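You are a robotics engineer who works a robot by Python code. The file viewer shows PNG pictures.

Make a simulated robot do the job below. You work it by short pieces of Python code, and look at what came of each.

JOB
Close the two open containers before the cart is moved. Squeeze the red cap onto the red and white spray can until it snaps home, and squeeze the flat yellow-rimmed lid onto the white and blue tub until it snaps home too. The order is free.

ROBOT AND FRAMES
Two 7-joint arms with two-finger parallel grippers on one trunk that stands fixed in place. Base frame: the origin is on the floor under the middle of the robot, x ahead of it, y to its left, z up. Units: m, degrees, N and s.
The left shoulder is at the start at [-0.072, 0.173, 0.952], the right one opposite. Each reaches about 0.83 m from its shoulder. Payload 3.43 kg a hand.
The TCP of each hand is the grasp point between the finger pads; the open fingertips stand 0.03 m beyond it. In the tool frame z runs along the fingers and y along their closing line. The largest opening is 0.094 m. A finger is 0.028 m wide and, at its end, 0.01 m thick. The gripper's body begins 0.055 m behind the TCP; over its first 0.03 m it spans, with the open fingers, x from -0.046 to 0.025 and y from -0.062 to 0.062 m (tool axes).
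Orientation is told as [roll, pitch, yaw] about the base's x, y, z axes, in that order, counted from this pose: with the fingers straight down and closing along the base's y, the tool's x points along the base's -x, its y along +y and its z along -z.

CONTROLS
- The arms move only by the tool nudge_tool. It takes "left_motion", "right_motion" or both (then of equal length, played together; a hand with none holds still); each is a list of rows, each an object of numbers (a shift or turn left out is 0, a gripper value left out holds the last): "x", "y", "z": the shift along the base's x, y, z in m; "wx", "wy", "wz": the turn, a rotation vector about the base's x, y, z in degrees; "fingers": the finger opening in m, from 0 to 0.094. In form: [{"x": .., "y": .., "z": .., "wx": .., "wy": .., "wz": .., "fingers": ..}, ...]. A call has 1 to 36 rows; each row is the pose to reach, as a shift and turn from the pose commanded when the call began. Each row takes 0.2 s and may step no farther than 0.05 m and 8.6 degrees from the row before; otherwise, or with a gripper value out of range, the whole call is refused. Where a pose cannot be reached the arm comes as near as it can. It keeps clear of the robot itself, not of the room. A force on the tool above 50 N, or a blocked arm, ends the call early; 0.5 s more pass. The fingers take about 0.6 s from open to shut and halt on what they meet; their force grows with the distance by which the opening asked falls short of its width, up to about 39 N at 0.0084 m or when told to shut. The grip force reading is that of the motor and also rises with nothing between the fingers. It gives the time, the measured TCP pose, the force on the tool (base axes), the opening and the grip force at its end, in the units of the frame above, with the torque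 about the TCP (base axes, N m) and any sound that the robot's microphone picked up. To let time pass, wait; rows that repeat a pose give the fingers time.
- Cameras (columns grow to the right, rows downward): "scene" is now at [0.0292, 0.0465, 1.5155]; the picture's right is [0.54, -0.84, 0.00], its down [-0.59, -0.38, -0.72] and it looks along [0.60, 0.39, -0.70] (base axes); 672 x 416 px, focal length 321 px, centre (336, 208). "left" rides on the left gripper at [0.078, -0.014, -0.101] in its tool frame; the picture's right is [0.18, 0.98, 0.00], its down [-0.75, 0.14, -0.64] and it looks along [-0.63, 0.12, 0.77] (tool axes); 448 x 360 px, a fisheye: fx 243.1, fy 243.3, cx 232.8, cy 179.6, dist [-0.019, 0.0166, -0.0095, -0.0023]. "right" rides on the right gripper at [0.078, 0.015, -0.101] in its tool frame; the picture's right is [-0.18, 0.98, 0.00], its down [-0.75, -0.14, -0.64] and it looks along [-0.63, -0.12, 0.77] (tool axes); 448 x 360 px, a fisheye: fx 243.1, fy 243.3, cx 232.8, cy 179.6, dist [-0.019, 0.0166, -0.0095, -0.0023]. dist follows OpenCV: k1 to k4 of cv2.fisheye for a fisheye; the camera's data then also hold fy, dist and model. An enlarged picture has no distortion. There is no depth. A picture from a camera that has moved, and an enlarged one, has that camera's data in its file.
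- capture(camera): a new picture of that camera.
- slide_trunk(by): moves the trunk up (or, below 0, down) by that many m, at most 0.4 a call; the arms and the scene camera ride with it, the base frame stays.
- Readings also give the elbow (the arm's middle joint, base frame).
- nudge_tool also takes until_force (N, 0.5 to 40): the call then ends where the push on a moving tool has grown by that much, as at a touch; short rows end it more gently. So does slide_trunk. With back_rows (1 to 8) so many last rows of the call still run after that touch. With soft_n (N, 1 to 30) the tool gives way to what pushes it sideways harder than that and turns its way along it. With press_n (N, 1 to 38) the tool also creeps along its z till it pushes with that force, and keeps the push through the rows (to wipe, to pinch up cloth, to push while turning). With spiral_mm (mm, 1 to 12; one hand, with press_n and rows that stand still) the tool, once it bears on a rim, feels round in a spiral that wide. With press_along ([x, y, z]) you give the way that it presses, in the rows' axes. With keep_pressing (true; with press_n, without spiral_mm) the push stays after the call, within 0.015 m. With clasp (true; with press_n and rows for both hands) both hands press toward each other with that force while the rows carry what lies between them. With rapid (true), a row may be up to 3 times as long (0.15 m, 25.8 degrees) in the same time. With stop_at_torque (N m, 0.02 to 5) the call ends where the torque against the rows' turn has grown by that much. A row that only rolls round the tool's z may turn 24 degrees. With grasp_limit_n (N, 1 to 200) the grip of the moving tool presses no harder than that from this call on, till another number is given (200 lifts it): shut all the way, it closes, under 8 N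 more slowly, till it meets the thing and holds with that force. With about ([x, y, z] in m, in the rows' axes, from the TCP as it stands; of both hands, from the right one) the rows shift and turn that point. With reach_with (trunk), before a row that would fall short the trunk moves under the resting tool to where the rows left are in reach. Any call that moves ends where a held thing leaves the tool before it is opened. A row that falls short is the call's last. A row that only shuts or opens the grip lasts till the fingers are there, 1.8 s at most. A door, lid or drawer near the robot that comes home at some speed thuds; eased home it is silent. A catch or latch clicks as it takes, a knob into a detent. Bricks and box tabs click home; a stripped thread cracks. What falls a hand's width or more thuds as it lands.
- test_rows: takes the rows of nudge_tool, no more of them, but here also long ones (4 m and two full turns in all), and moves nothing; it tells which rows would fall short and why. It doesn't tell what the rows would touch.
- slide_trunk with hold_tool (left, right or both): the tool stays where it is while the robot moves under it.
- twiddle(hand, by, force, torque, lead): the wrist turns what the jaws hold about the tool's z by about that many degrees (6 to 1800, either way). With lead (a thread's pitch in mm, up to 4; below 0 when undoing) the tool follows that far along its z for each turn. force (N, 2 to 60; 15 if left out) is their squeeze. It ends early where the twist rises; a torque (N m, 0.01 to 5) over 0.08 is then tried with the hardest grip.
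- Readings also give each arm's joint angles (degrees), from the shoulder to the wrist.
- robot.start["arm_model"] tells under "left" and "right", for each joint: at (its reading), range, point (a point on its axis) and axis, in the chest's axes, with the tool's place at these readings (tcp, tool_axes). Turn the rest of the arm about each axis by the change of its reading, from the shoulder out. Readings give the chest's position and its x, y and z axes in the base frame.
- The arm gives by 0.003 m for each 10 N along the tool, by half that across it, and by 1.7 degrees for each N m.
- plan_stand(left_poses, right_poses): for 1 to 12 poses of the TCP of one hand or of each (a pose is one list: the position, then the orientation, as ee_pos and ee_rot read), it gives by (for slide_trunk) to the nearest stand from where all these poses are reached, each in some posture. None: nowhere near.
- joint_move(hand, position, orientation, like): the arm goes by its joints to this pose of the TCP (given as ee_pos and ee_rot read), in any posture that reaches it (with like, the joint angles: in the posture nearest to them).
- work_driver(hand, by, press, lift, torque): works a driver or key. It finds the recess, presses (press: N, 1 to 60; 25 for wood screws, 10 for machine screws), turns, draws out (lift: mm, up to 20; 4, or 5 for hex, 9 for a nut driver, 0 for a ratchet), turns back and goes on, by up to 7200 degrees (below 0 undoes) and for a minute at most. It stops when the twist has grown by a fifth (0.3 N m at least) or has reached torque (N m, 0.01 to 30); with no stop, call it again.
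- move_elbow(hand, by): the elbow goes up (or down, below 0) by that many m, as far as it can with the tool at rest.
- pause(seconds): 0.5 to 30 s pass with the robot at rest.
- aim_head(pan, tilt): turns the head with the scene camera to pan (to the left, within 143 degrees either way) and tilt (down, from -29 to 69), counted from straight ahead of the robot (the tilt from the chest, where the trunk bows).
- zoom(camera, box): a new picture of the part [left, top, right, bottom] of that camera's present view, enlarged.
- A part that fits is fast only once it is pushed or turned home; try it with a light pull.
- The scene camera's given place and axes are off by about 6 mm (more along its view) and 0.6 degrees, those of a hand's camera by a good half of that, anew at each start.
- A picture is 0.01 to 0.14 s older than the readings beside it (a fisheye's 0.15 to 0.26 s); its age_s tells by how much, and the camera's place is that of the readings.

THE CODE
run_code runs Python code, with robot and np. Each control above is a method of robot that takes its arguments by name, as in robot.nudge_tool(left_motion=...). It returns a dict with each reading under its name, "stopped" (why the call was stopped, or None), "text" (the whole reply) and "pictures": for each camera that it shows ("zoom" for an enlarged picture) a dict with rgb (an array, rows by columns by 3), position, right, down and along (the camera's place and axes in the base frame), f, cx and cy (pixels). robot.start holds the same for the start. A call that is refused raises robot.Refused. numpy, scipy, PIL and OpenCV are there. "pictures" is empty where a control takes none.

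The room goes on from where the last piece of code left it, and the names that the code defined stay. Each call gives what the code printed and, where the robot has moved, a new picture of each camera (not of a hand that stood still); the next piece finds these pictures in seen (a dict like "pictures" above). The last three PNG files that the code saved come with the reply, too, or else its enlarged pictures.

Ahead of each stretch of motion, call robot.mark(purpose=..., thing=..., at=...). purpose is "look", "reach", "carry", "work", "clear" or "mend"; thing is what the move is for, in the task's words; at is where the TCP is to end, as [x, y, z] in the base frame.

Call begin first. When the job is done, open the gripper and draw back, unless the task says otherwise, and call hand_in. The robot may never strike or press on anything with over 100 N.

Request:
begin()

```text
The code runs in /workdir/runs/start0.
time_s: 0.0
left_ee_pos: [0.0137, 0.4315, 1.137]
left_ee_rot: [0.0, 0.1, -0.1]
left_ft_force: [0.4, 0.0, 0.4]
left_torque: [0.01, -0.02, 0.04]
left_finger_gap: 0.0939
left_grasp_force: 0.1
left_joint angles: [54.1, -32.6, -8.3, 93.5, -4.9, 96.5, -65.2]
left_elbow: [-0.107, 0.1664, 1.2726]
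right_ee_pos: [0.2924, 0.0563, 1.1707]
right_ee_rot: [0.0, 0.2, 0.0]
right_ft_force: [-0.1, 0.4, 0.2]
right_torque: [0.02, 0.0, -0.02]
right_finger_gap: 0.094
right_grasp_force: 0.0
right_joint angles: [-53.1, 31.9, 0.1, 41.7, -22.1, 115.0, 43.5]
right_elbow: [0.0959, -0.1102, 1.2218]
trunk travel left (down, up): [-0.23, 0.105]
chest position: [-0.1016, 0.0006, 0.9564]
chest axes: [[0.985, 0.0, -0.1725], [0.0, 1.0, 0.0], [0.1725, 0.0, 0.985]]
head pan, tilt: [32.6, 44.1]
at 0 s; pictures: scene, right, left
```

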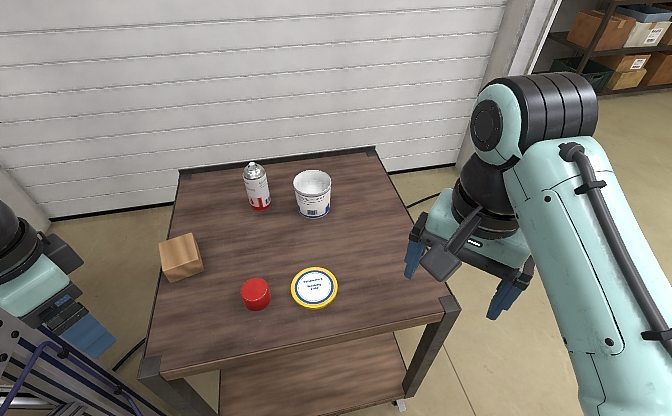

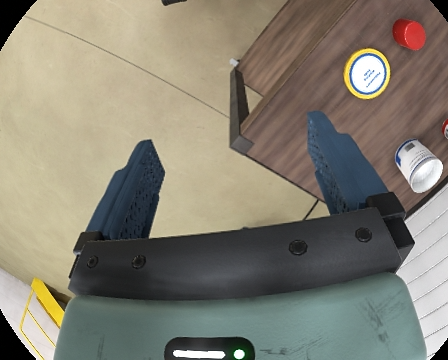

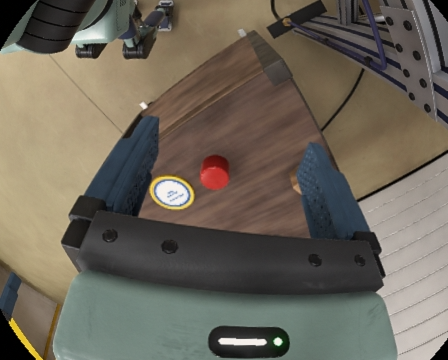

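```python
import json
from PIL import Image
S=robot.start
print(S.keys())
print(json.dumps(S['arm_model'],default=lambda o:np.array(o).tolist()))
for k,v in S['pictures'].items():
    print(k,{a:(b if a!='rgb' else b.shape) for a,b in v.items()})
Z={}
Z['can_tub']=robot.zoom(camera='scene',box=[230,150,350,230])['pictures']['zoom']
Z['cap_lid']=robot.zoom(camera='scene',box=[230,250,350,330])['pictures']['zoom']
for k,v in Z.items():
    print(k,{a:(b if a!='rgb' else b.shape) for a,b in v.items()})
    Image.fromarray(v['rgb']).save(k+'.png')
```

```text
dict_keys(['stopped', 'text', 'time_s', 'left_ee_pos', 'left_ee_rot', 'left_ft_force', 'left_torque', 'left_finger_gap', 'left_grasp_force', 'left_joint angles', 'left_elbow', 'right_ee_pos', 'right_ee_rot', 'right_ft_force', 'right_torque', 'right_finger_gap', 'right_grasp_force', 'right_joint angles', 'right_elbow', 'trunk travel left (down, up)', 'chest position', 'chest axes', 'head pan, tilt', 'pictures', 'arm_model'])
{"left": {"at": [54.1, -32.64, -8.27, 93.49, -4.86, 96.49, -65.22], "range": [[-129.0, 129.0], [-84.0, 118.0], [-147.0, 147.0], [2.0, 147.0], [-164.0, 164.0], [-115.0, 115.0], [-172.0, 172.0]], "point": [[0.03, 0.1192, -0.1485], [0.03, 0.1734, 0.0], [-0.0006, 0.1617, 0.091], [-0.0588, 0.166, 0.3119], [-0.0319, 0.2496, 0.3632], [0.0472, 0.4321, 0.4003], [0.0592, 0.4321, 0.3313]], "axis": [[0.0, 0.3429, 0.9394], [-0.81, 0.5509, -0.2011], [0.3163, 0.1216, -0.9409], [-0.8726, 0.4264, -0.2382], [-0.3908, -0.9021, -0.1832], [-0.8943, 0.4193, -0.1566], [-0.1725, 0.0001, 0.985]], "slides": [false, false, false, false, false, false, false], "tcp": [0.0825, 0.4321, 0.1983], "tool_axes": [[-0.985, 0.0001, -0.1725], [0.0001, 1.0, 0.0], [0.1725, -0.0001, -0.985]]}, "right": {"at": [-53.06, 31.86, 0.1, 41.66, -22.13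, 114.96, 43.46], "range": [[-129.0, 129.0], [-84.0, 118.0], [-147.0, 147.0], [2.0, 147.0], [-164.0, 164.0], [-115.0, 115.0], [-172.0, 172.0]], "point": [[0.03, -0.1192, -0.1485], [0.03, -0.1734, 0.0], [0.0607, -0.1633, 0.0912], [0.1503, -0.1105, 0.2946], [0.1991, -0.0704, 0.3742], [0.3156, 0.0558, 0.4813], [0.3277, 0.0558, 0.4124]], "axis": [[0.0, 0.3429, -0.9394], [-0.7993, 0.5646, 0.2061], [0.3172, 0.1051, 0.9425], [-0.8002, 0.5631, 0.2066], [0.5754, 0.6234, 0.5295], [-0.6774, 0.726, -0.1186], [0.1728, 0.0003, -0.985]], "slides": [false, false, false, false, false, false, false], "tcp": [0.351, 0.0558, 0.2794], "tool_axes": [[-0.985, 0.0003, -0.1728], [0.0002, 1.0, 0.0003], [0.1728, 0.0003, -0.985]]}}
scene {'position': array([0.0292, 0.0465, 1.5155]), 'right': array([ 0.539 , -0.8423,  0.    ]), 'down': array([-0.5864, -0.3753, -0.7178]), 'along': array([ 0.6046,  0.3869, -0.6962]), 'f': 321.4, 'cx': 336.0, 'cy': 208.0, 'age_s': 0.047, 'rgb': (416, 672, 3)}
right {'position': array([0.2149, 0.0703, 1.2713]), 'right': array([1.844e-01, 9.829e-01, 3.000e-04]), 'down': array([ 0.7537, -0.1416,  0.6419]), 'along': array([ 0.6309, -0.1182, -0.7669]), 'f': 243.1, 'cx': 232.8, 'cy': 179.6, 'fy': 243.3, 'dist': array([-0.019 ,  0.0166, -0.0095, -0.0023]), 'model': 'fisheye', 'age_s': 0.204, 'rgb': (360, 448, 3)}
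left {'position': array([-0.0638,  0.4165,  1.2385]), 'right': array([-1.820e-01,  9.833e-01, -5.000e-04]), 'down': array([0.753 , 0.1396, 0.643 ]), 'along': array([ 0.6323,  0.1167, -0.7658]), 'f': 243.1, 'cx': 232.8, 'cy': 179.6, 'fy': 243.3, 'dist': array([-0.019 ,  0.0166, -0.0095, -0.0023]), 'model': 'fisheye', 'age_s': 0.199, 'rgb': (360, 448, 3)}
can_tub {'position': array([0.0292, 0.0465, 1.5155]), 'right': array([ 0.539 , -0.8423,  0.    ]), 'down': array([-0.5864, -0.3753, -0.7178]), 'along': array([ 0.6046,  0.3869, -0.6962]), 'f': 1671.4, 'cx': 575.2, 'cy': 301.6, 'age_s': 0.047, 'rgb': (416, 672, 3)}
cap_lid {'position': array([0.0292, 0.0465, 1.5155]), 'right': array([ 0.539 , -0.8423,  0.    ]), 'down': array([-0.5864, -0.3753, -0.7178]), 'along': array([ 0.6046,  0.3869, -0.6962]), 'f': 1671.4, 'cx': 575.2, 'cy': -218.4, 'age_s': 0.047, 'rgb': (416, 672, 3)}
at 0 s; pictures: can_tub.png, cap_lid.png
```

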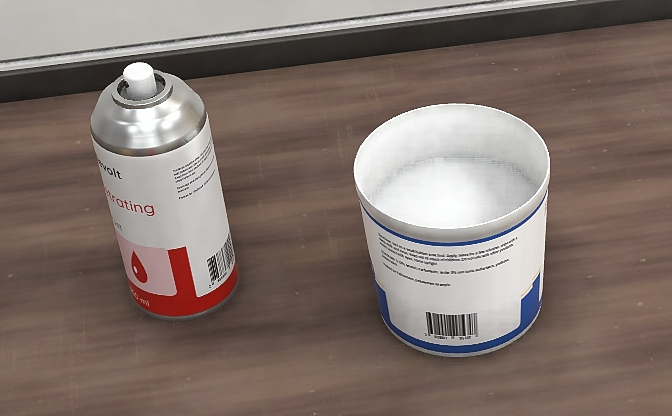

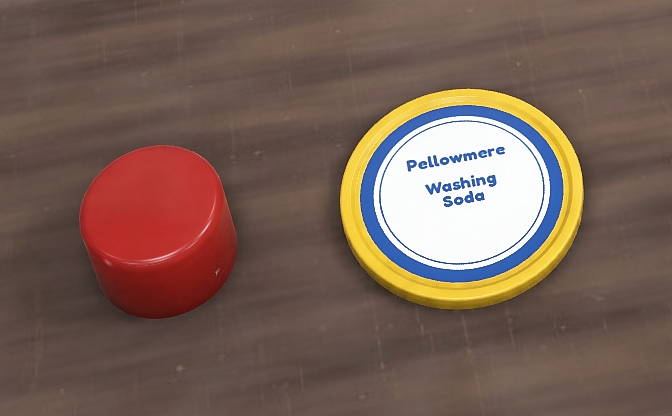

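```python
import cv2
np.set_printoptions(precision=4,suppress=True,linewidth=150)
def ray(c,u,v):
    if c.get('model')=='fisheye':
        K=np.array([[c['f'],0,c['cx']],[0,c['fy'],c['cy']],[0,0,1]])
        p=cv2.fisheye.undistortPoints(np.array([[[u,v]]],float),K,np.array(c['dist'],float))[0,0]
    else:
        p=[(u-c['cx'])/c['f'],(v-c['cy'])/c.get('fy',c['f'])]
    d=np.array(c['right'])*p[0]+np.array(c['down'])*p[1]+np.array(c['along'])
    return np.array(c['position']),d/np.linalg.norm(d)
def proj(c,P):
    P=np.atleast_2d(P)-np.array(c['position'])
    q=np.stack([P@c['right'],P@c['down'],P@c['along']],1)
    if c.get('model')=='fisheye':
        r=np.hypot(q[:,0],q[:,1]); th=np.arctan2(r,q[:,2]); k=c['dist']
        td=th*(1+k[0]*th**2+k[1]*th**4+k[2]*th**6+k[3]*th**8)
        return np.stack([c['cx']+c['f']*td*q[:,0]/r,c['cy']+c['fy']*td*q[:,1]/r],1)
    return np.stack([c['cx']+c['f']*q[:,0]/q[:,2],c['cy']+c.get('fy',c['f'])*q[:,1]/q[:,2]],1)
def tri(rs):
    A=np.zeros((3,3));b=np.zeros(3)
    for o,d in rs:
        M=np.eye(3)-np.outer(d,d);A+=M;b+=M@o
    p=np.linalg.solve(A,b)
    return p,[np.linalg.norm(np.cross(p-o,d)) for o,d in rs]
def onz(c,u,v,z):
    o,d=ray(c,u,v);return o+d*(z-o[2])/d[2]
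P=S['pictures']
print('lid',tri([ray(P['scene'],314,285.5),ray(P['right'],367.5,73),ray(P['left'],171.5,192.5)]))
print('cap',tri([ray(P['scene'],255,289.5),ray(P['left'],214,178)]))
print('tub',tri([ray(P['scene'],312,182),ray(P['right'],426,173)]))
Z['L0']=robot.zoom(camera='left',box=[140,135,250,223])['pictures']['zoom']
Z['R0']=robot.zoom(camera='right',box=[330,10,440,105])['pictures']['zoom']
Z['R1']=robot.zoom(camera='right',box=[360,110,448,200])['pictures']['zoom']
for k in ['L0','R0','R1']:
    v=Z[k]
    print(k,{a:(b if a!='rgb' else b.shape) for a,b in v.items()})
    Image.fromarray(v['rgb']).save(k+'.png')
```

```text
lid (array([0.3722, 0.3374, 0.7982]), [np.float64(0.0079002091052171), np.float64(0.00661867388999489), np.float64(0.0016701088878326156)])
cap (array([0.2776, 0.4383, 0.8305]), [np.float64(0.001461719726162775), np.float64(0.0014617197261626318)])
tub (array([0.6135, 0.5125, 0.8905]), [np.float64(0.01077179799151529), np.float64(0.01077179799151523)])
L0 {'position': array([-0.0638,  0.4165,  1.2385]), 'right': array([-0.182 ,  0.9833, -0.0005]), 'down': array([0.753 , 0.1396, 0.643 ]), 'along': array([ 0.6323,  0.1167, -0.7658]), 'f': 934.7, 'cx': 381.0, 'cy': 226.3, 'age_s': 0.199, 'rgb': (448, 448, 3)}
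R0 {'position': array([0.2149, 0.0703, 1.2713]), 'right': array([0.1844, 0.9829, 0.0003]), 'down': array([ 0.7537, -0.1416,  0.6419]), 'along': array([ 0.6309, -0.1182, -0.7669]), 'f': 247.9, 'cx': -83.9, 'cy': 531.4, 'age_s': 0.204, 'rgb': (448, 448, 3)}
R1 {'position': array([0.2149, 0.0703, 1.2713]), 'right': array([0.1844, 0.9829, 0.0003]), 'down': array([ 0.7537, -0.1416,  0.6419]), 'along': array([ 0.6309, -0.1182, -0.7669]), 'f': 617.4, 'cx': -359.3, 'cy': 317.6, 'age_s': 0.204, 'rgb': (448, 448, 3)}
at 0 s; pictures: L0.png, R0.png, R1.png
```

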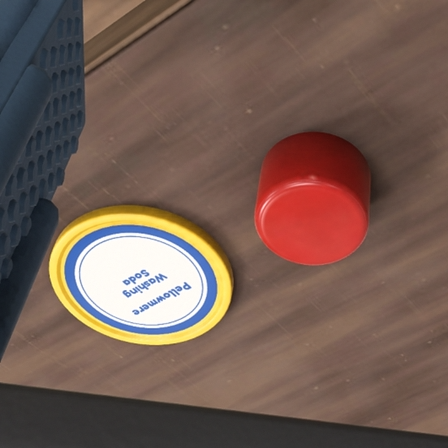

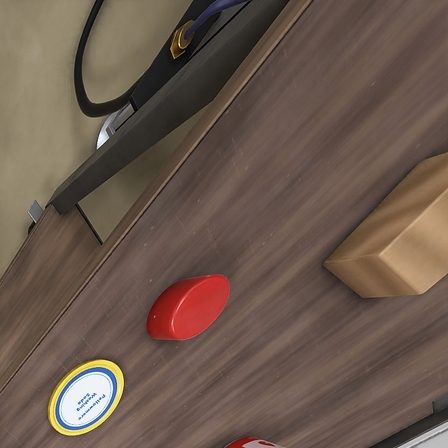

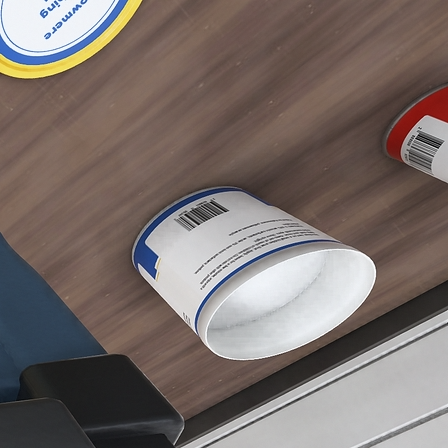

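```python
def zm(name,cam,box,scale=1):
    v=robot.zoom(camera=cam,box=box)['pictures']['zoom'];Z[name]=v
    im=Image.fromarray(v['rgb'])
    if scale!=1: im=im.resize((im.width*scale,im.height*scale),Image.LANCZOS)
    im.save(name+'.png');print(name,v['f'],v['cx'],v['cy'],v['rgb'].shape)
    return v
zm('lid','scene',[284,262,344,312],2);zm('can','scene',[235,156,281,216],2);zm('tub','scene',[285,165,341,222],2);
```

```text
lid 2674.2 519.0 -449.3 (416, 672, 3)
can 2228.5 876.8 360.5 (416, 672, 3)
tub 2345.8 503.9 313.8 (416, 672, 3)
at 0 s; pictures: lid.png, can.png, tub.png
```

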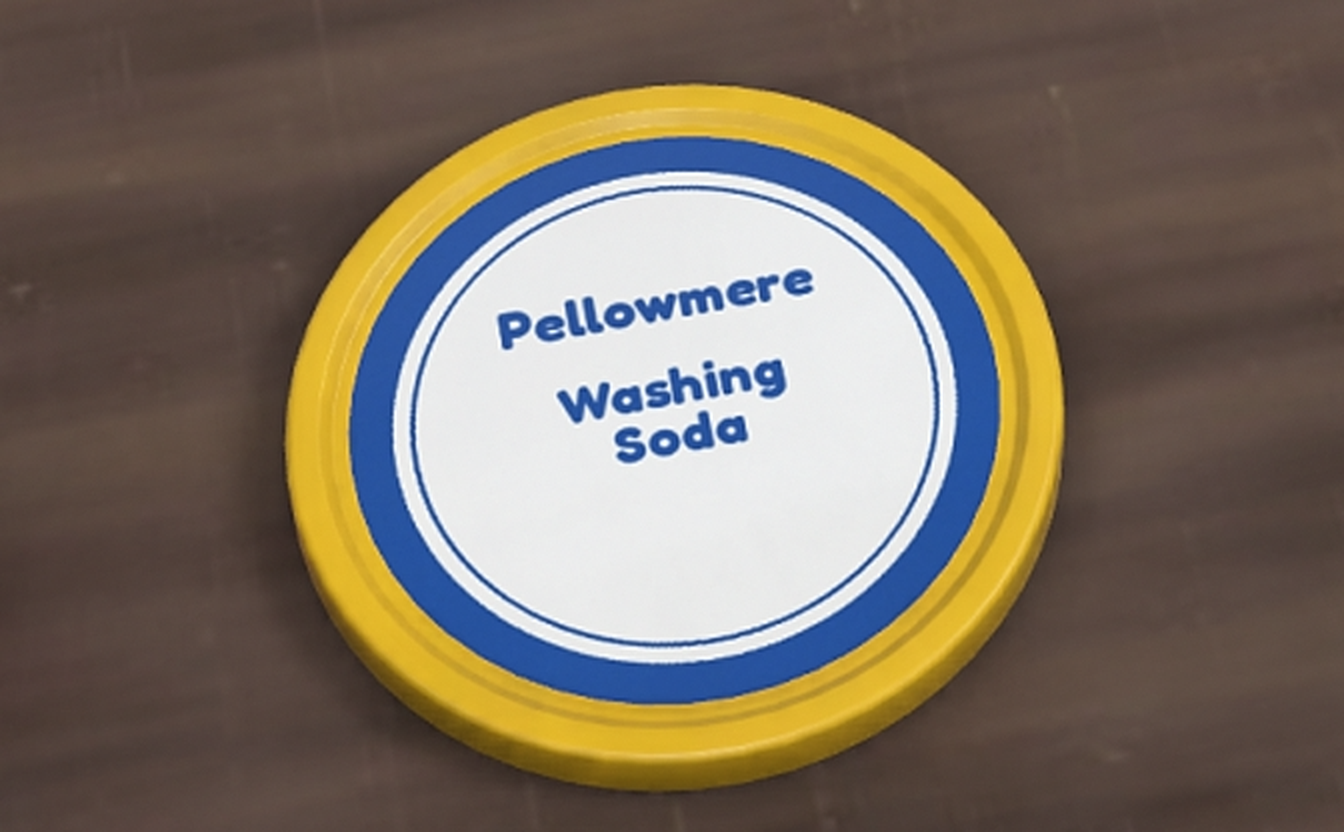

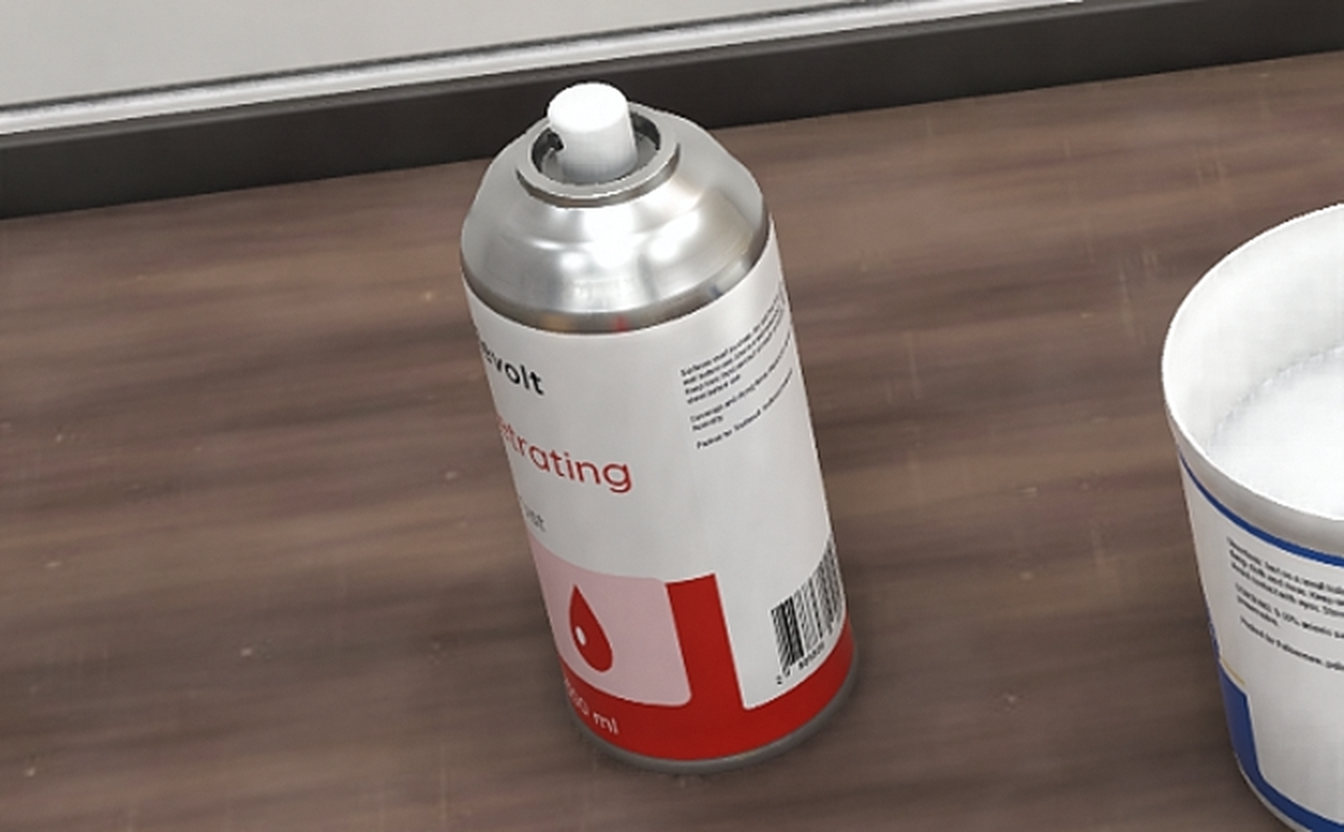

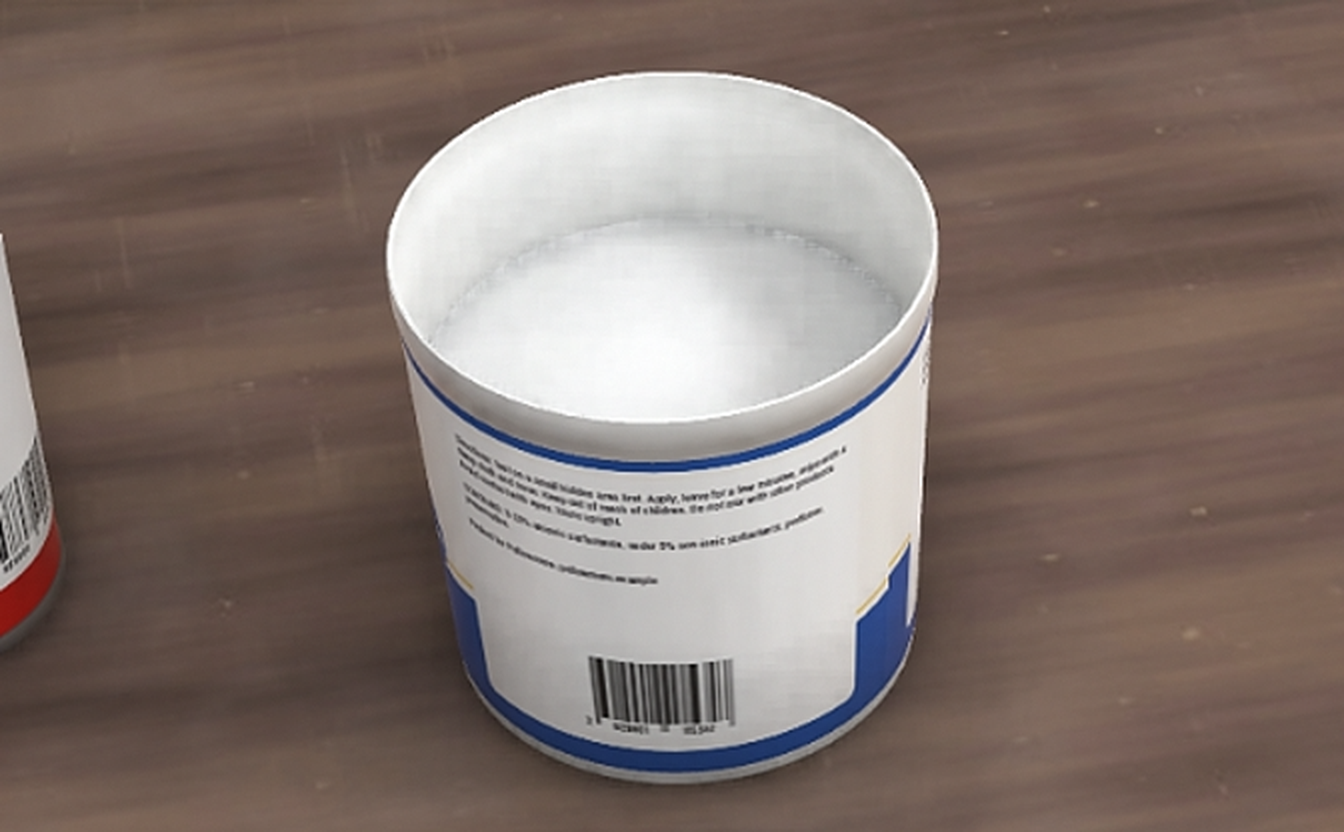

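```python
from scipy.optimize import least_squares
from scipy.spatial.transform import Rotation as Rot
from scipy import ndimage as ndi
def circ2(p):
    A=np.c_[2*p[:,:2],np.ones(len(p))];s=np.linalg.lstsq(A,(p[:,:2]**2).sum(1),rcond=None)[0]
    r=np.sqrt(s[2]+s[0]**2+s[1]**2);return s[:2],r,np.std(np.linalg.norm(p[:,:2]-s[:2],axis=1))
def contour(mask,pt=None):
    m=ndi.binary_fill_holes(mask);l,n=ndi.label(m)
    k=l[pt[1],pt[0]] if pt else 1+np.argmax(np.bincount(l.ravel())[1:])
    mm=cv2.resize((l==k).astype(np.float32),None,fx=4,fy=4,interpolation=cv2.INTER_LINEAR)>0.5
    cs,_=cv2.findContours(mm.astype(np.uint8),cv2.RETR_EXTERNAL,cv2.CHAIN_APPROX_NONE)
    return (max(cs,key=len)[::8,0,:].astype(float)+0.5)/4
def blue(c):
    a=c['rgb'].astype(int);return (a[...,2]-a[...,0]>30)
def yellow(c):
    a=c['rgb'].astype(int);return (a[...,1]-a[...,2]>50)&(a[...,0]-a[...,2]>70)
def red(c):
    a=c['rgb'].astype(float);return (a[...,0]>1.9*a[...,1])&(a[...,0]>50)
for k,pt in [('lid',(335,210)),('L0',(140,278)),('R0',(87,397))]:
    ct=contour(blue(Z[k]),pt)
    for z in (0.78,0.80,0.82):
        print(k,z,circ2(np.array([onz(Z[k],u,v,z) for u,v in ct])))
sc=P['scene']
for n,uv in dict(fl=(161,372),fr=(443,311),bl=(181,176),br=(375,152)).items(): print(n,onz(sc,*uv,0.787))
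zm('edge','scene',[130,260,470,416],2);zm('edgeR','right',[215,40,330,170],2);zm('edgeL','left',[130,20,310,150],2);
```

```text
lid 0.78 (array([0.3876, 0.3438]), np.float64(0.05103368111756174), np.float64(8.840715258246853e-05))
lid 0.8 (array([0.3779, 0.3357]), np.float64(0.049645953554878296), np.float64(8.60031511526276e-05))
lid 0.82 (array([0.3681, 0.3276]), np.float64(0.04825822599220087), np.float64(8.359914972278168e-05))
L0 0.78 (array([0.393 , 0.3365]), np.float64(0.0502926976207334), np.float64(0.00023018724910043293))
L0 0.8 (array([0.3731, 0.34  ]), np.float64(0.04809890492189917), np.float64(0.00022014636582452115))
L0 0.82 (array([0.3531, 0.3435]), np.float64(0.045905112223070046), np.float64(0.00021010548254860023))
R0 0.78 (array([0.3752, 0.3495]), np.float64(0.049986777253716676), np.float64(0.00042835421216831795))
R0 0.8 (array([0.3686, 0.3381]), np.float64(0.047951899286947056), np.float64(0.0004109166297474582))
R0 0.82 (array([0.3621, 0.3268]), np.float64(0.04591702132017488), np.float64(0.00039347904732660343))
fl [0.0374 0.4949 0.787 ]
fr [0.4981 0.0357 0.787 ]
bl [0.4992 1.0149 0.787 ]
br [1.0141 0.493  0.787 ]
edge 635.3 407.2 4.9 (416, 672, 3)
edgeR 681.4 86.7 474.7 (448, 448, 3)
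edgeL 478.5 259.6 454.8 (448, 448, 3)
at 0 s; pictures: edge.png, edgeR.png, edgeL.png
```

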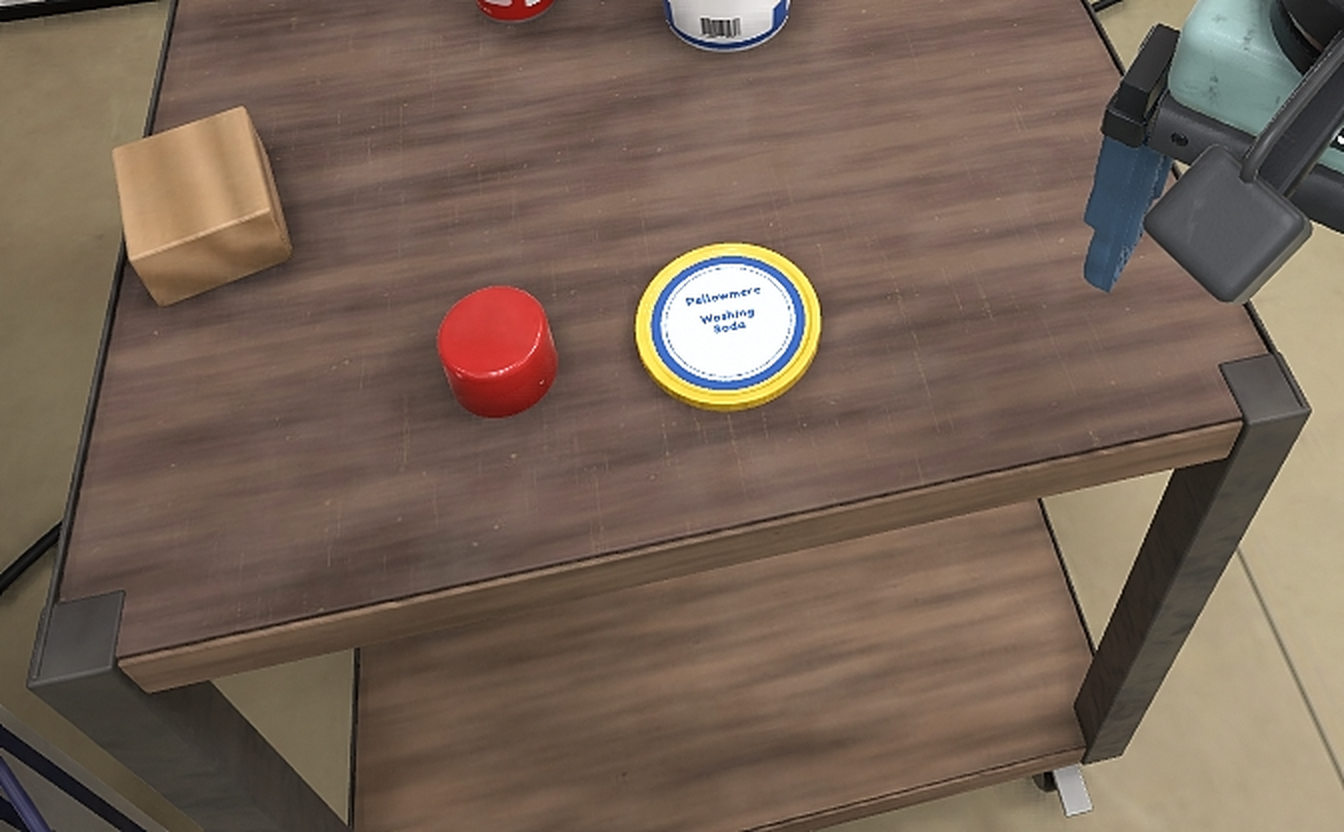

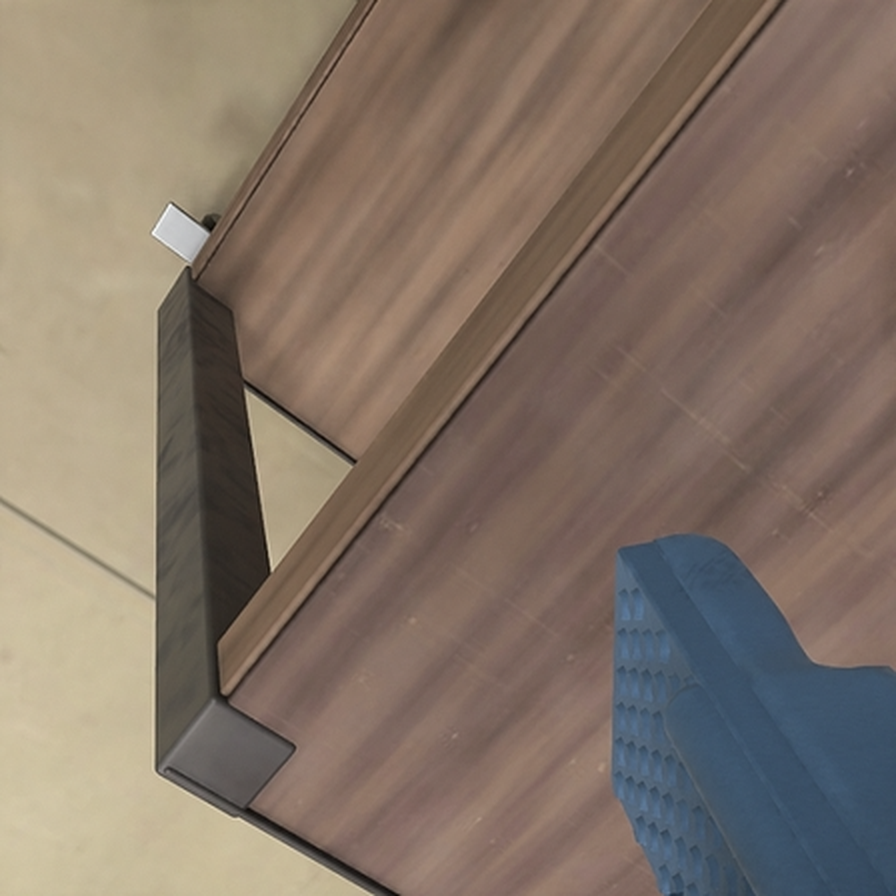

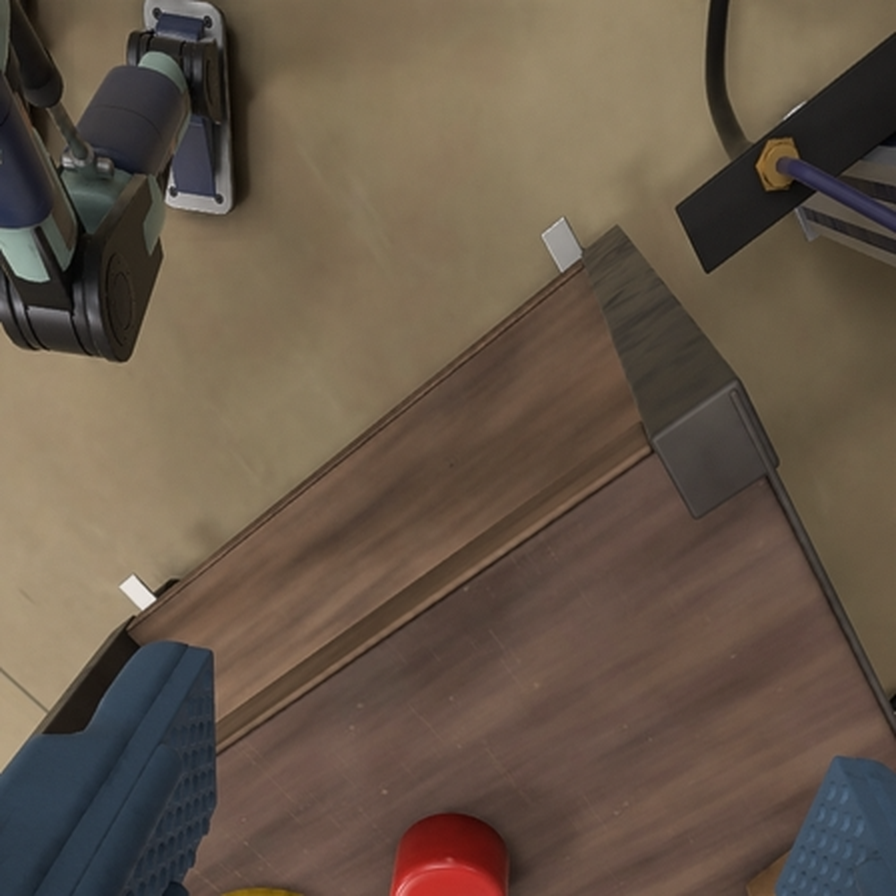

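```python
def fitz(c,pts,z,s=1): return circ2(np.array([onz(c,u/s,v/s,z) for u,v in pts]))
tubtop=[(388,258),(400,205),(450,138),(550,87),(672,71),(800,94),(890,150),(937,240),(915,310),(850,372),(750,412),(640,423),(520,400),(430,345)]
tubtopR=[(205,338),(215,310),(250,277),(300,254),(340,249),(370,258),(376,275),(365,300),(330,330),(280,354),(240,360),(212,352)]
for z in (0.87,0.89,0.91):
    print(z,fitz(Z['tub'],tubtop,z,2),fitz(Z['R1'],tubtopR,z))
tubbot=[(468,680),(500,724),(570,765),(675,783),(780,765),(860,720),(905,665)]
print('tubbot',fitz(Z['tub'],tubbot,0.787,2))
canbot=[(570,705),(600,745),(650,768),(700,772),(770,755),(830,715),(857,665)]
print('canbot',fitz(Z['can'],canbot,0.787,2))
canlab=[(465,278),(490,308),(540,329),(600,334),(670,320),(730,290),(765,252),(773,222)]
for z in (0.90,0.91,0.92,0.93):print('canlab',z,fitz(Z['can'],canlab,z,2))
for z in (0.94,0.95,0.96,0.97):print('nozzle',onz(Z['can'],587/2,108/2,z))
def ps(**k):
    try:
        r=robot.plan_stand(**k);print(k,'->',r['text'])
    except Exception as e: print(k,'ERR',e)
ps(left_poses=[[0.62,0.51,0.93,0,0,0]])
ps(left_poses=[[0.62,0.51,0.93,0,0,45]])
ps(right_poses=[[0.66,0.46,0.93,0,0,45]])
ps(right_poses=[[0.64,0.44,0.91,0,-60,45]])
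ps(left_poses=[[0.52,0.65,0.99,0,0,45]])
ps(left_poses=[[0.52,0.65,0.99,0,-45,45]])
ps(left_poses=[[0.278,0.438,0.83,0,0,45]])
```

```text
0.87 (array([0.6508, 0.533 ]), np.float64(0.059357956521340176), np.float64(0.0007816177087473337)) (array([0.6348, 0.5418]), np.float64(0.05966662932458688), np.float64(0.0005487134125242024))
0.89 (array([0.6316, 0.5179]), np.float64(0.0575188254130112), np.float64(0.0007574002739294604)) (array([0.6138, 0.5183]), np.float64(0.05669296227626598), np.float64(0.0005213666189770344))
0.91 (array([0.6123, 0.5029]), np.float64(0.05567969430467997), np.float64(0.0007331828391115469)) (array([0.5929, 0.4948]), np.float64(0.05371929522794101), np.float64(0.000494019825429857))
tubbot (array([0.6258, 0.5136]), np.float64(0.051244447023450344), np.float64(0.0001336923417083992))
canbot (array([0.5429, 0.6687]), np.float64(0.03375237234083828), np.float64(0.00022138616702654172))
canlab 0.9 (array([0.5579, 0.6863]), np.float64(0.03438473266884586), np.float64(0.00012052832848656612))
canlab 0.91 (array([0.5493, 0.6759]), np.float64(0.03382608550931846), np.float64(0.00011857011031456281))
canlab 0.92 (array([0.5407, 0.6655]), np.float64(0.03326743834980052), np.float64(0.00011661189214256998))
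canlab 0.93 (array([0.5321, 0.6551]), np.float64(0.03270879119027468), np.float64(0.00011465367397057785))
nozzle [0.5534 0.6812 0.94  ]
nozzle [0.5442 0.6702 0.95  ]
nozzle [0.5351 0.6592 0.96  ]
nozzle [0.526  0.6482 0.97  ]
{'left_poses': [[0.62, 0.51, 0.93, 0, 0, 0]]} -> by: None
{'left_poses': [[0.62, 0.51, 0.93, 0, 0, 45]]} -> by: None
{'right_poses': [[0.66, 0.46, 0.93, 0, 0, 45]]} -> by: None
{'right_poses': [[0.64, 0.44, 0.91, 0, -60, 45]]} -> by: None
{'left_poses': [[0.52, 0.65, 0.99, 0, 0, 45]]} -> by: None
{'left_poses': [[0.52, 0.65, 0.99, 0, -45, 45]]} -> by: 0.1
{'left_poses': [[0.278, 0.438, 0.83, 0, 0, 45]]} -> by: 0.0
at 0 s; pictures: scene
```

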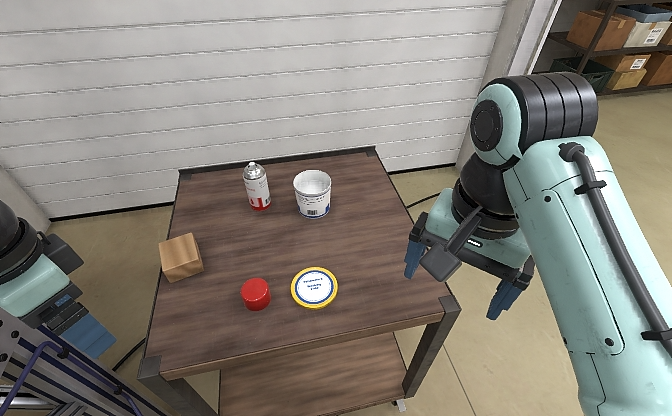

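```python
zm('frameS','scene',[0,190,200,416],2);zm('frameL','left',[260,0,448,170],2);zm('robotL','left',[0,0,200,110],2);
print(proj(sc,[[0.0137,0.4315,1.137],[0.0137,0.3795,1.107],[0.0137,0.4835,1.107],[-0.0638,0.4165,1.2385]]))
```

```text
frameS 591.6 618.5 33.1 (416, 672, 3)
frameL 212.9 -8.6 456.2 (448, 448, 3)
robotL 223.5 479.0 479.0 (448, 448, 3)
[[ 70.7772 316.6645]
 [106.1373 349.1258]
 [ 63.5676 308.092 ]
 [-79.607  339.542 ]]
at 0 s; pictures: frameS.png, frameL.png, robotL.png
```

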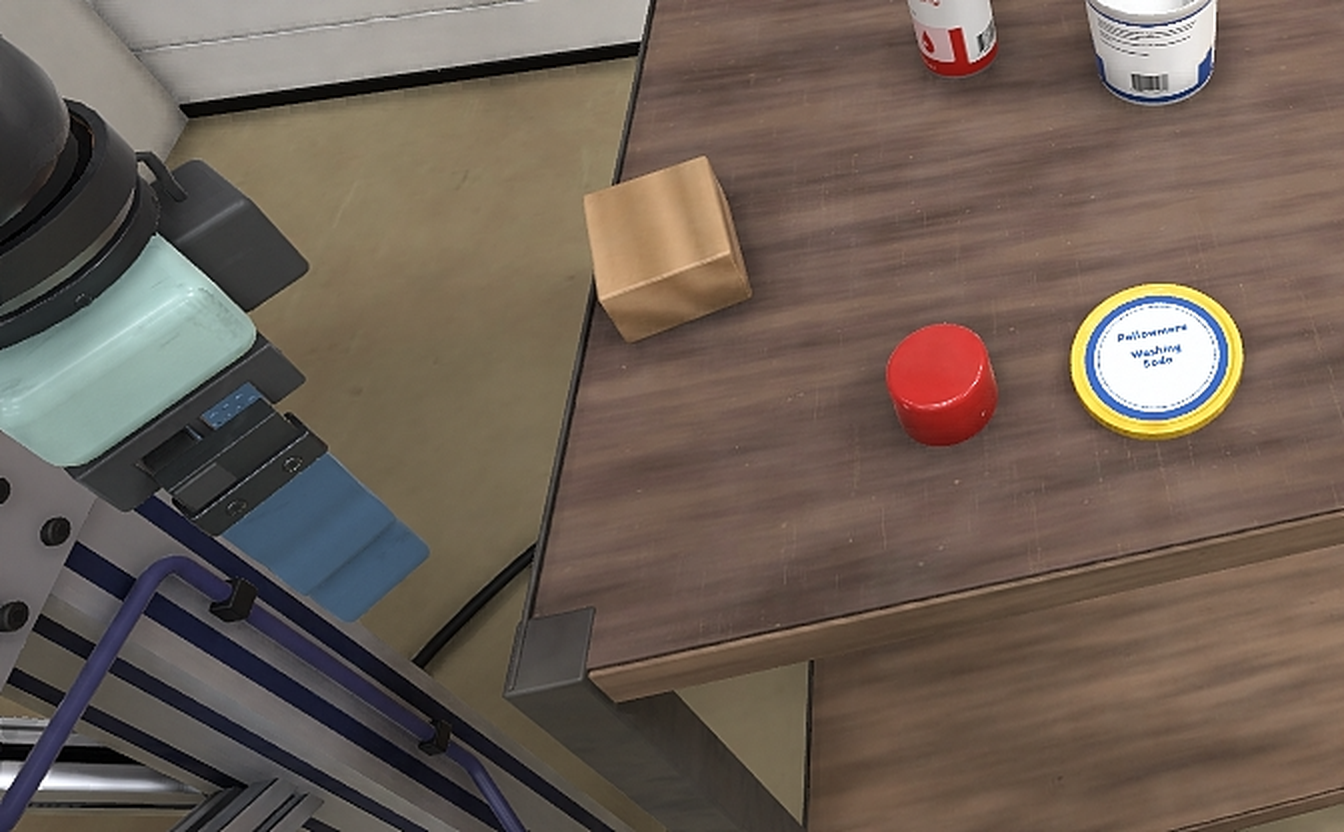

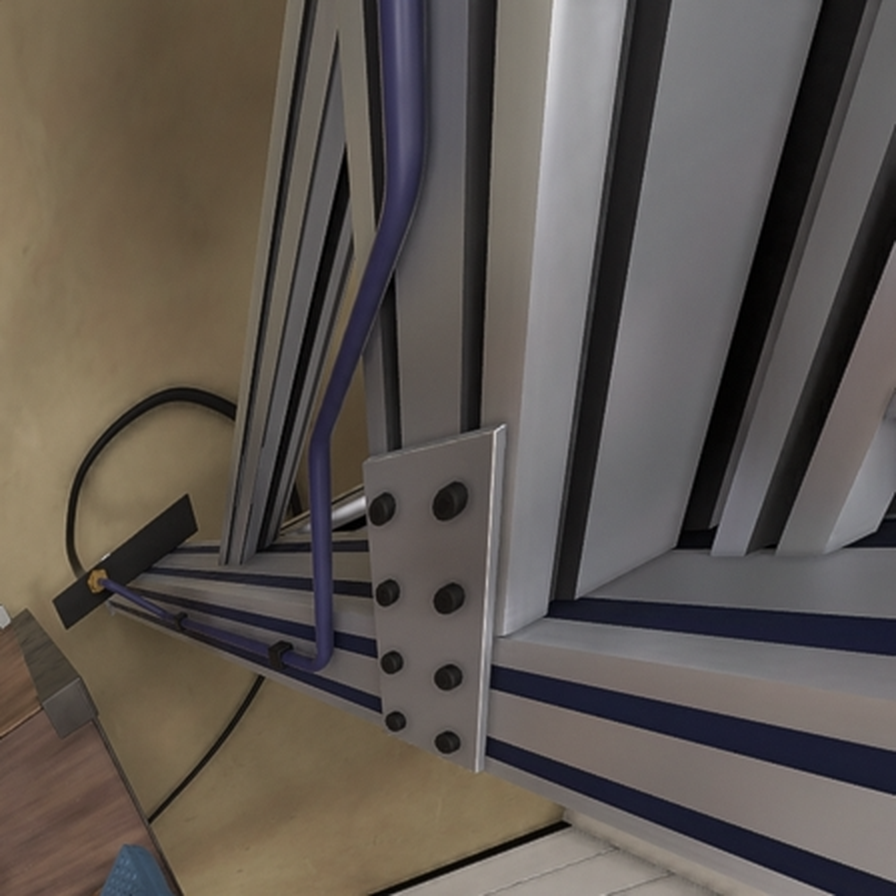

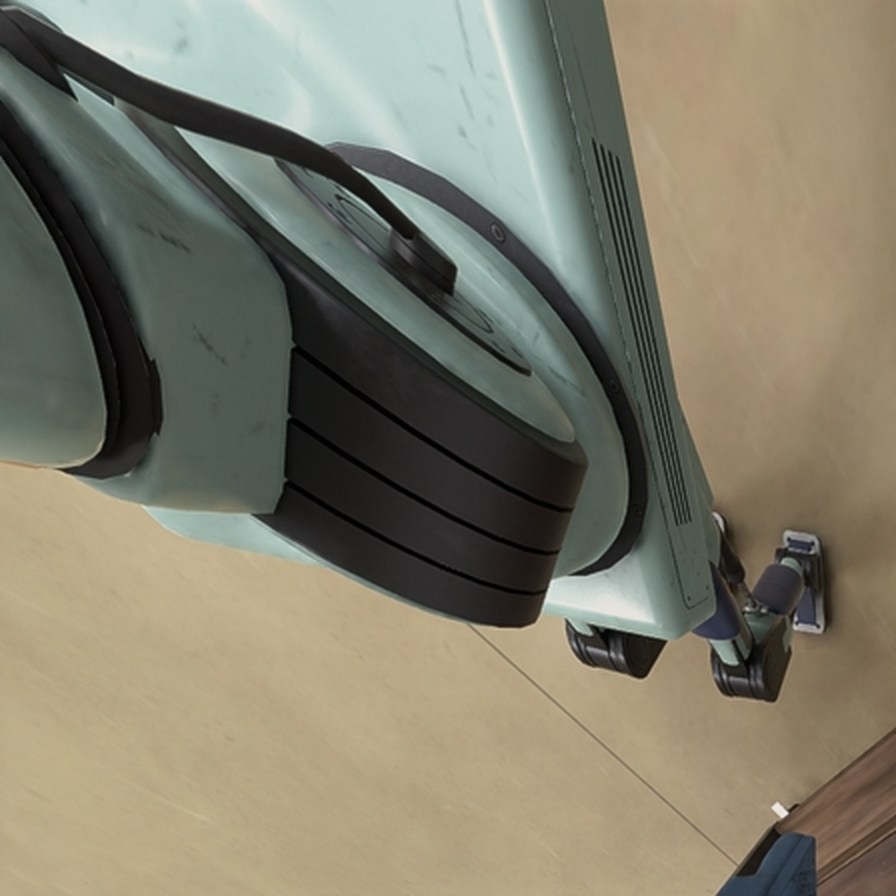

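```python
for a,b in [((55,530),(395,720)),((12,615),(391,662)),((233,598),(279,655)),((436,737),(180,622))]:
    print(tri([ray(Z['frameS'],a[0]/2,a[1]/2),ray(Z['frameL'],b[0]/2,b[1]/2)]))
print('block',[onz(Z['frameS'],u/2,v/2,0.787) for u,v in [(628,340),(750,294),(598,296)]])
AM=S['arm_model']
R0=np.diag([-1.,1,-1])
def rpy2R(r): return Rot.from_euler('xyz',r,degrees=True).as_matrix()@R0
def R2rpy(R): return Rot.from_matrix(R@R0.T).as_euler('xyz',degrees=True)
def fk(q,hand='left',chest=None):
    m=AM[hand];R=np.eye(3);t=np.zeros(3);pts=[]
    for i in range(7):
        p=np.array(m['point'][i]);a=np.array(m['axis'][i]);a=a/np.linalg.norm(a)
        pts.append(R@p+t)
        Ri=Rot.from_rotvec(a*np.radians(q[i]-m['at'][i])).as_matrix()
        t=R@(p-Ri@p)+t;R=R@Ri
    tcp=R@np.array(m['tcp'])+t;T=R@np.array(m['tool_axes']).T
    cp,cR=chest
    return cp+cR@tcp,cR@T,[cp+cR@p for p in pts]
def chestof(r): return np.array(r['chest position']),np.array(r['chest axes']).T
CH=chestof(S)
print(fk(S['left_joint angles'],chest=CH)[:2])
def ik(p,R,q0,hand='left',chest=None,w=0.0002):
    rg=np.array(AM[hand]['range'])
    def f(q):
        a,b,_=fk(q,hand,chest)
        return np.r_[(a-p)*10,Rot.from_matrix(b@R.T).as_rotvec()*2,w*(q-q0)]
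    s=least_squares(f,np.clip(q0,rg[:,0]+1,rg[:,1]-1),bounds=(rg[:,0],rg[:,1]))
    return s.x,np.linalg.norm(s.fun[:3])/10,np.degrees(np.linalg.norm(s.fun[3:6])/2)
def toolR(az,tilt,roll=0):
    # fingers point to azimuth az, tilt from straight down; roll 0: camera below/behind
    return rpy2R([0,-tilt,az])@Rot.from_euler('z',roll,degrees=True).as_matrix()
q=np.array(S['left_joint angles'])
for roll in (0,180,90,-90):
    print('roll',roll)
    for nm,p,az,t in [('cap',[0.275,0.44,0.82],38,45),('cap',[0.275,0.44,0.82],38,60),('can',[0.54,0.665,0.95],38,60),('edge',[0.25,0.22,0.79],45,88),('edge',[0.25,0.22,0.79],15,88),('tub',[0.55,0.48,0.91],26,88)]:
        qq,e1,e2=ik(np.array(p),toolR(az,t,roll),q,chest=CH)
        print(nm,az,t,qq.round(0),round(e1,4),round(e2,1),fk(qq,chest=CH)[2][3])
```

```text
(array([-0.0474,  0.59  ,  1.0396]), [np.float64(0.01230623941872137), np.float64(0.012306239418721616)])
(array([-0.0699,  0.5751,  1.0323]), [np.float64(0.015872623039558484), np.float64(0.015872623039558477)])
(array([-0.0469,  0.6596,  0.8463]), [np.float64(0.0003411092053311675), np.float64(0.00034110920533113526)])
(array([-0.047 ,  0.673 ,  0.5883]), [np.float64(0.001950796829744854), np.float64(0.0019507968297448586)])
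block [array([0.191 , 0.6663, 0.787 ]), array([0.2648, 0.6239, 0.787 ]), array([0.2032, 0.7168, 0.787 ])]
(array([0.0137, 0.4329, 1.1372]), array([[-1.    , -0.0008, -0.0011],
       [-0.0008,  1.    , -0.0008],
       [ 0.0011, -0.0007, -1.    ]]))
roll 0
cap 38 45 [ 39.   4.   6. 137.  20. -27. -25.] 0.0 0.0 [0.0225 0.3136 1.2284]
cap 38 60 [ 43.  10.   8. 144.   7. -54. -14.] 0.0 0.0 [0.0439 0.3346 1.2081]
can 38 60 [ 28.  46. -17.  32.   8.  23.  -5.] 0.0 0.0 [0.1689 0.3648 1.055 ]
edge 45 88 [109. -84. 133. 145.  81. -60.  32.] 0.0 0.0 [ 0.0761 -0.1012  1.038 ]
edge 15 88 [  99.  117.   52.  147.  -64.  -67. -104.] 0.0266 6.9 [-0.1292  0.3795  0.7068]
tub 26 88 [ 37.  35.  20.  90.  -1. -49. -25.] 0.0 0.0 [0.1349 0.369  1.1072]
roll 180
cap 38 45 [  50.    4.   18.  137. -159.   28.  -26.] 0.0 0.0 [0.0202 0.3167 1.2276]
cap 38 60 [  97.   24.   70.  144. -164.   58.  -40.] 0.0 0.0 [-0.019   0.4104  1.167 ]
can 38 60 [  38.   46.   14.   32.  -34.   25. -167.] 0.0001 0.0 [0.1548 0.3832 1.0512]
edge 45 88 [109. -84. 133. 145. -99.  60.  32.] 0.0 0.0 [ 0.0762 -0.1011  1.0379]
edge 15 88 [ 129.  -84.  138.  147.   58.  -97. -135.] 0.0324 8.0 [ 0.1616 -0.0456  0.9998]
tub 26 88 [ -12.  101. -119.   89. -164.   45.   94.] 0.0064 6.2 [0.2373 0.1227 0.8682]
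roll 90
cap 38 45 [  33.    4.    0.  137.   19.  -27. -114.] 0.0 0.0 [0.0236 0.3121 1.2287]
cap 38 60 [  34.   10.   -1.  144.    6.  -54. -103.] 0.0 0.0 [0.0487 0.3285 1.2096]
can 38 60 [ 33.  45.  -0.  32. -16.  23. -85.] 0.0 0.0 [0.1609 0.3749 1.0541]
edge 45 88 [109. -84. 133. 145.  81. -60. -58.] 0.0 0.0 [ 0.0761 -0.1012  1.038 ]
edge 15 88 [  69.   86.   40.  147.  -56. -107. -172.] 0.0266 6.9 [0.046  0.4491 0.8262]
tub 26 88 [  21.   34.   -3.   90.   -1.  -49. -102.] 0.0 0.0 [0.1545 0.3317 1.1216]
roll -90
cap 38 45 [ 45.   4.  12. 137.  20. -28.  64.] 0.0 0.0 [0.0213 0.3151 1.228 ]
cap 38 60 [ 52.  10.  18. 144.   8. -54.  73.] 0.0 0.0 [0.0384 0.3415 1.2061]
can 38 60 [ 24.  47. -32.  32.  28.  24.  76.] 0.0001 0.0 [0.1761 0.3563 1.0531]
edge 45 88 [ -27.   59.  -11.  145.   70. -110.  109.] 0.0 0.0 [0.2192 0.1    1.0733]
edge 15 88 [  61.   80.   35.  147.  128.  115. -166.] 0.0266 6.9 [0.0875 0.44   0.8562]
tub 26 88 [  68.   73.   87.   89.  164.   45. -169.] 0.0063 6.2 [0.0737 0.4618 0.9171]
at 0 s; pictures: none, as the robot has not moved
```

```python
import time
t0=time.time()
n=np.array([1,1,0])/2**.5; e=np.array([1,-1,0])/2**.5
def pose(p,R): return [float(x) for x in p]+[float(x) for x in R2rpy(R)]
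def azv(a): return np.array([np.cos(np.radians(a)),np.sin(np.radians(a)),0])
for s in (-0.08,0.025,0.10,0.18):
    c=n*(0.377+0.022)+e*s+[0,0,0.793]
    row=[]
    for az in (-10,10,30,45,65,85):
        p=c-azv(az)*0.075
        r=robot.plan_stand(left_poses=[pose(p,toolR(az,90,90))])
        row.append((az,r['by']))
    print(s,c,row)
print(time.time()-t0)
```

```text
-0.08 [0.2256 0.3387 0.793 ] [(-10, 0.0), (10, 0.1), (30, None), (45, None), (65, 0.0), (85, 0.0)]
0.025 [0.2998 0.2645 0.793 ] [(-10, 0.1), (10, None), (30, None), (45, 0.0), (65, 0.0), (85, 0.0)]
0.1 [0.3528 0.2114 0.793 ] [(-10, 0.1), (10, None), (30, 0.0), (45, 0.0), (65, 0.0), (85, 0.0)]
0.18 [0.4094 0.1549 0.793 ] [(-10, 0.0), (10, 0.0), (30, 0.0), (45, 0.0), (65, 0.0), (85, -0.2)]
2.944837808609009
at 0 s; pictures: scene
```

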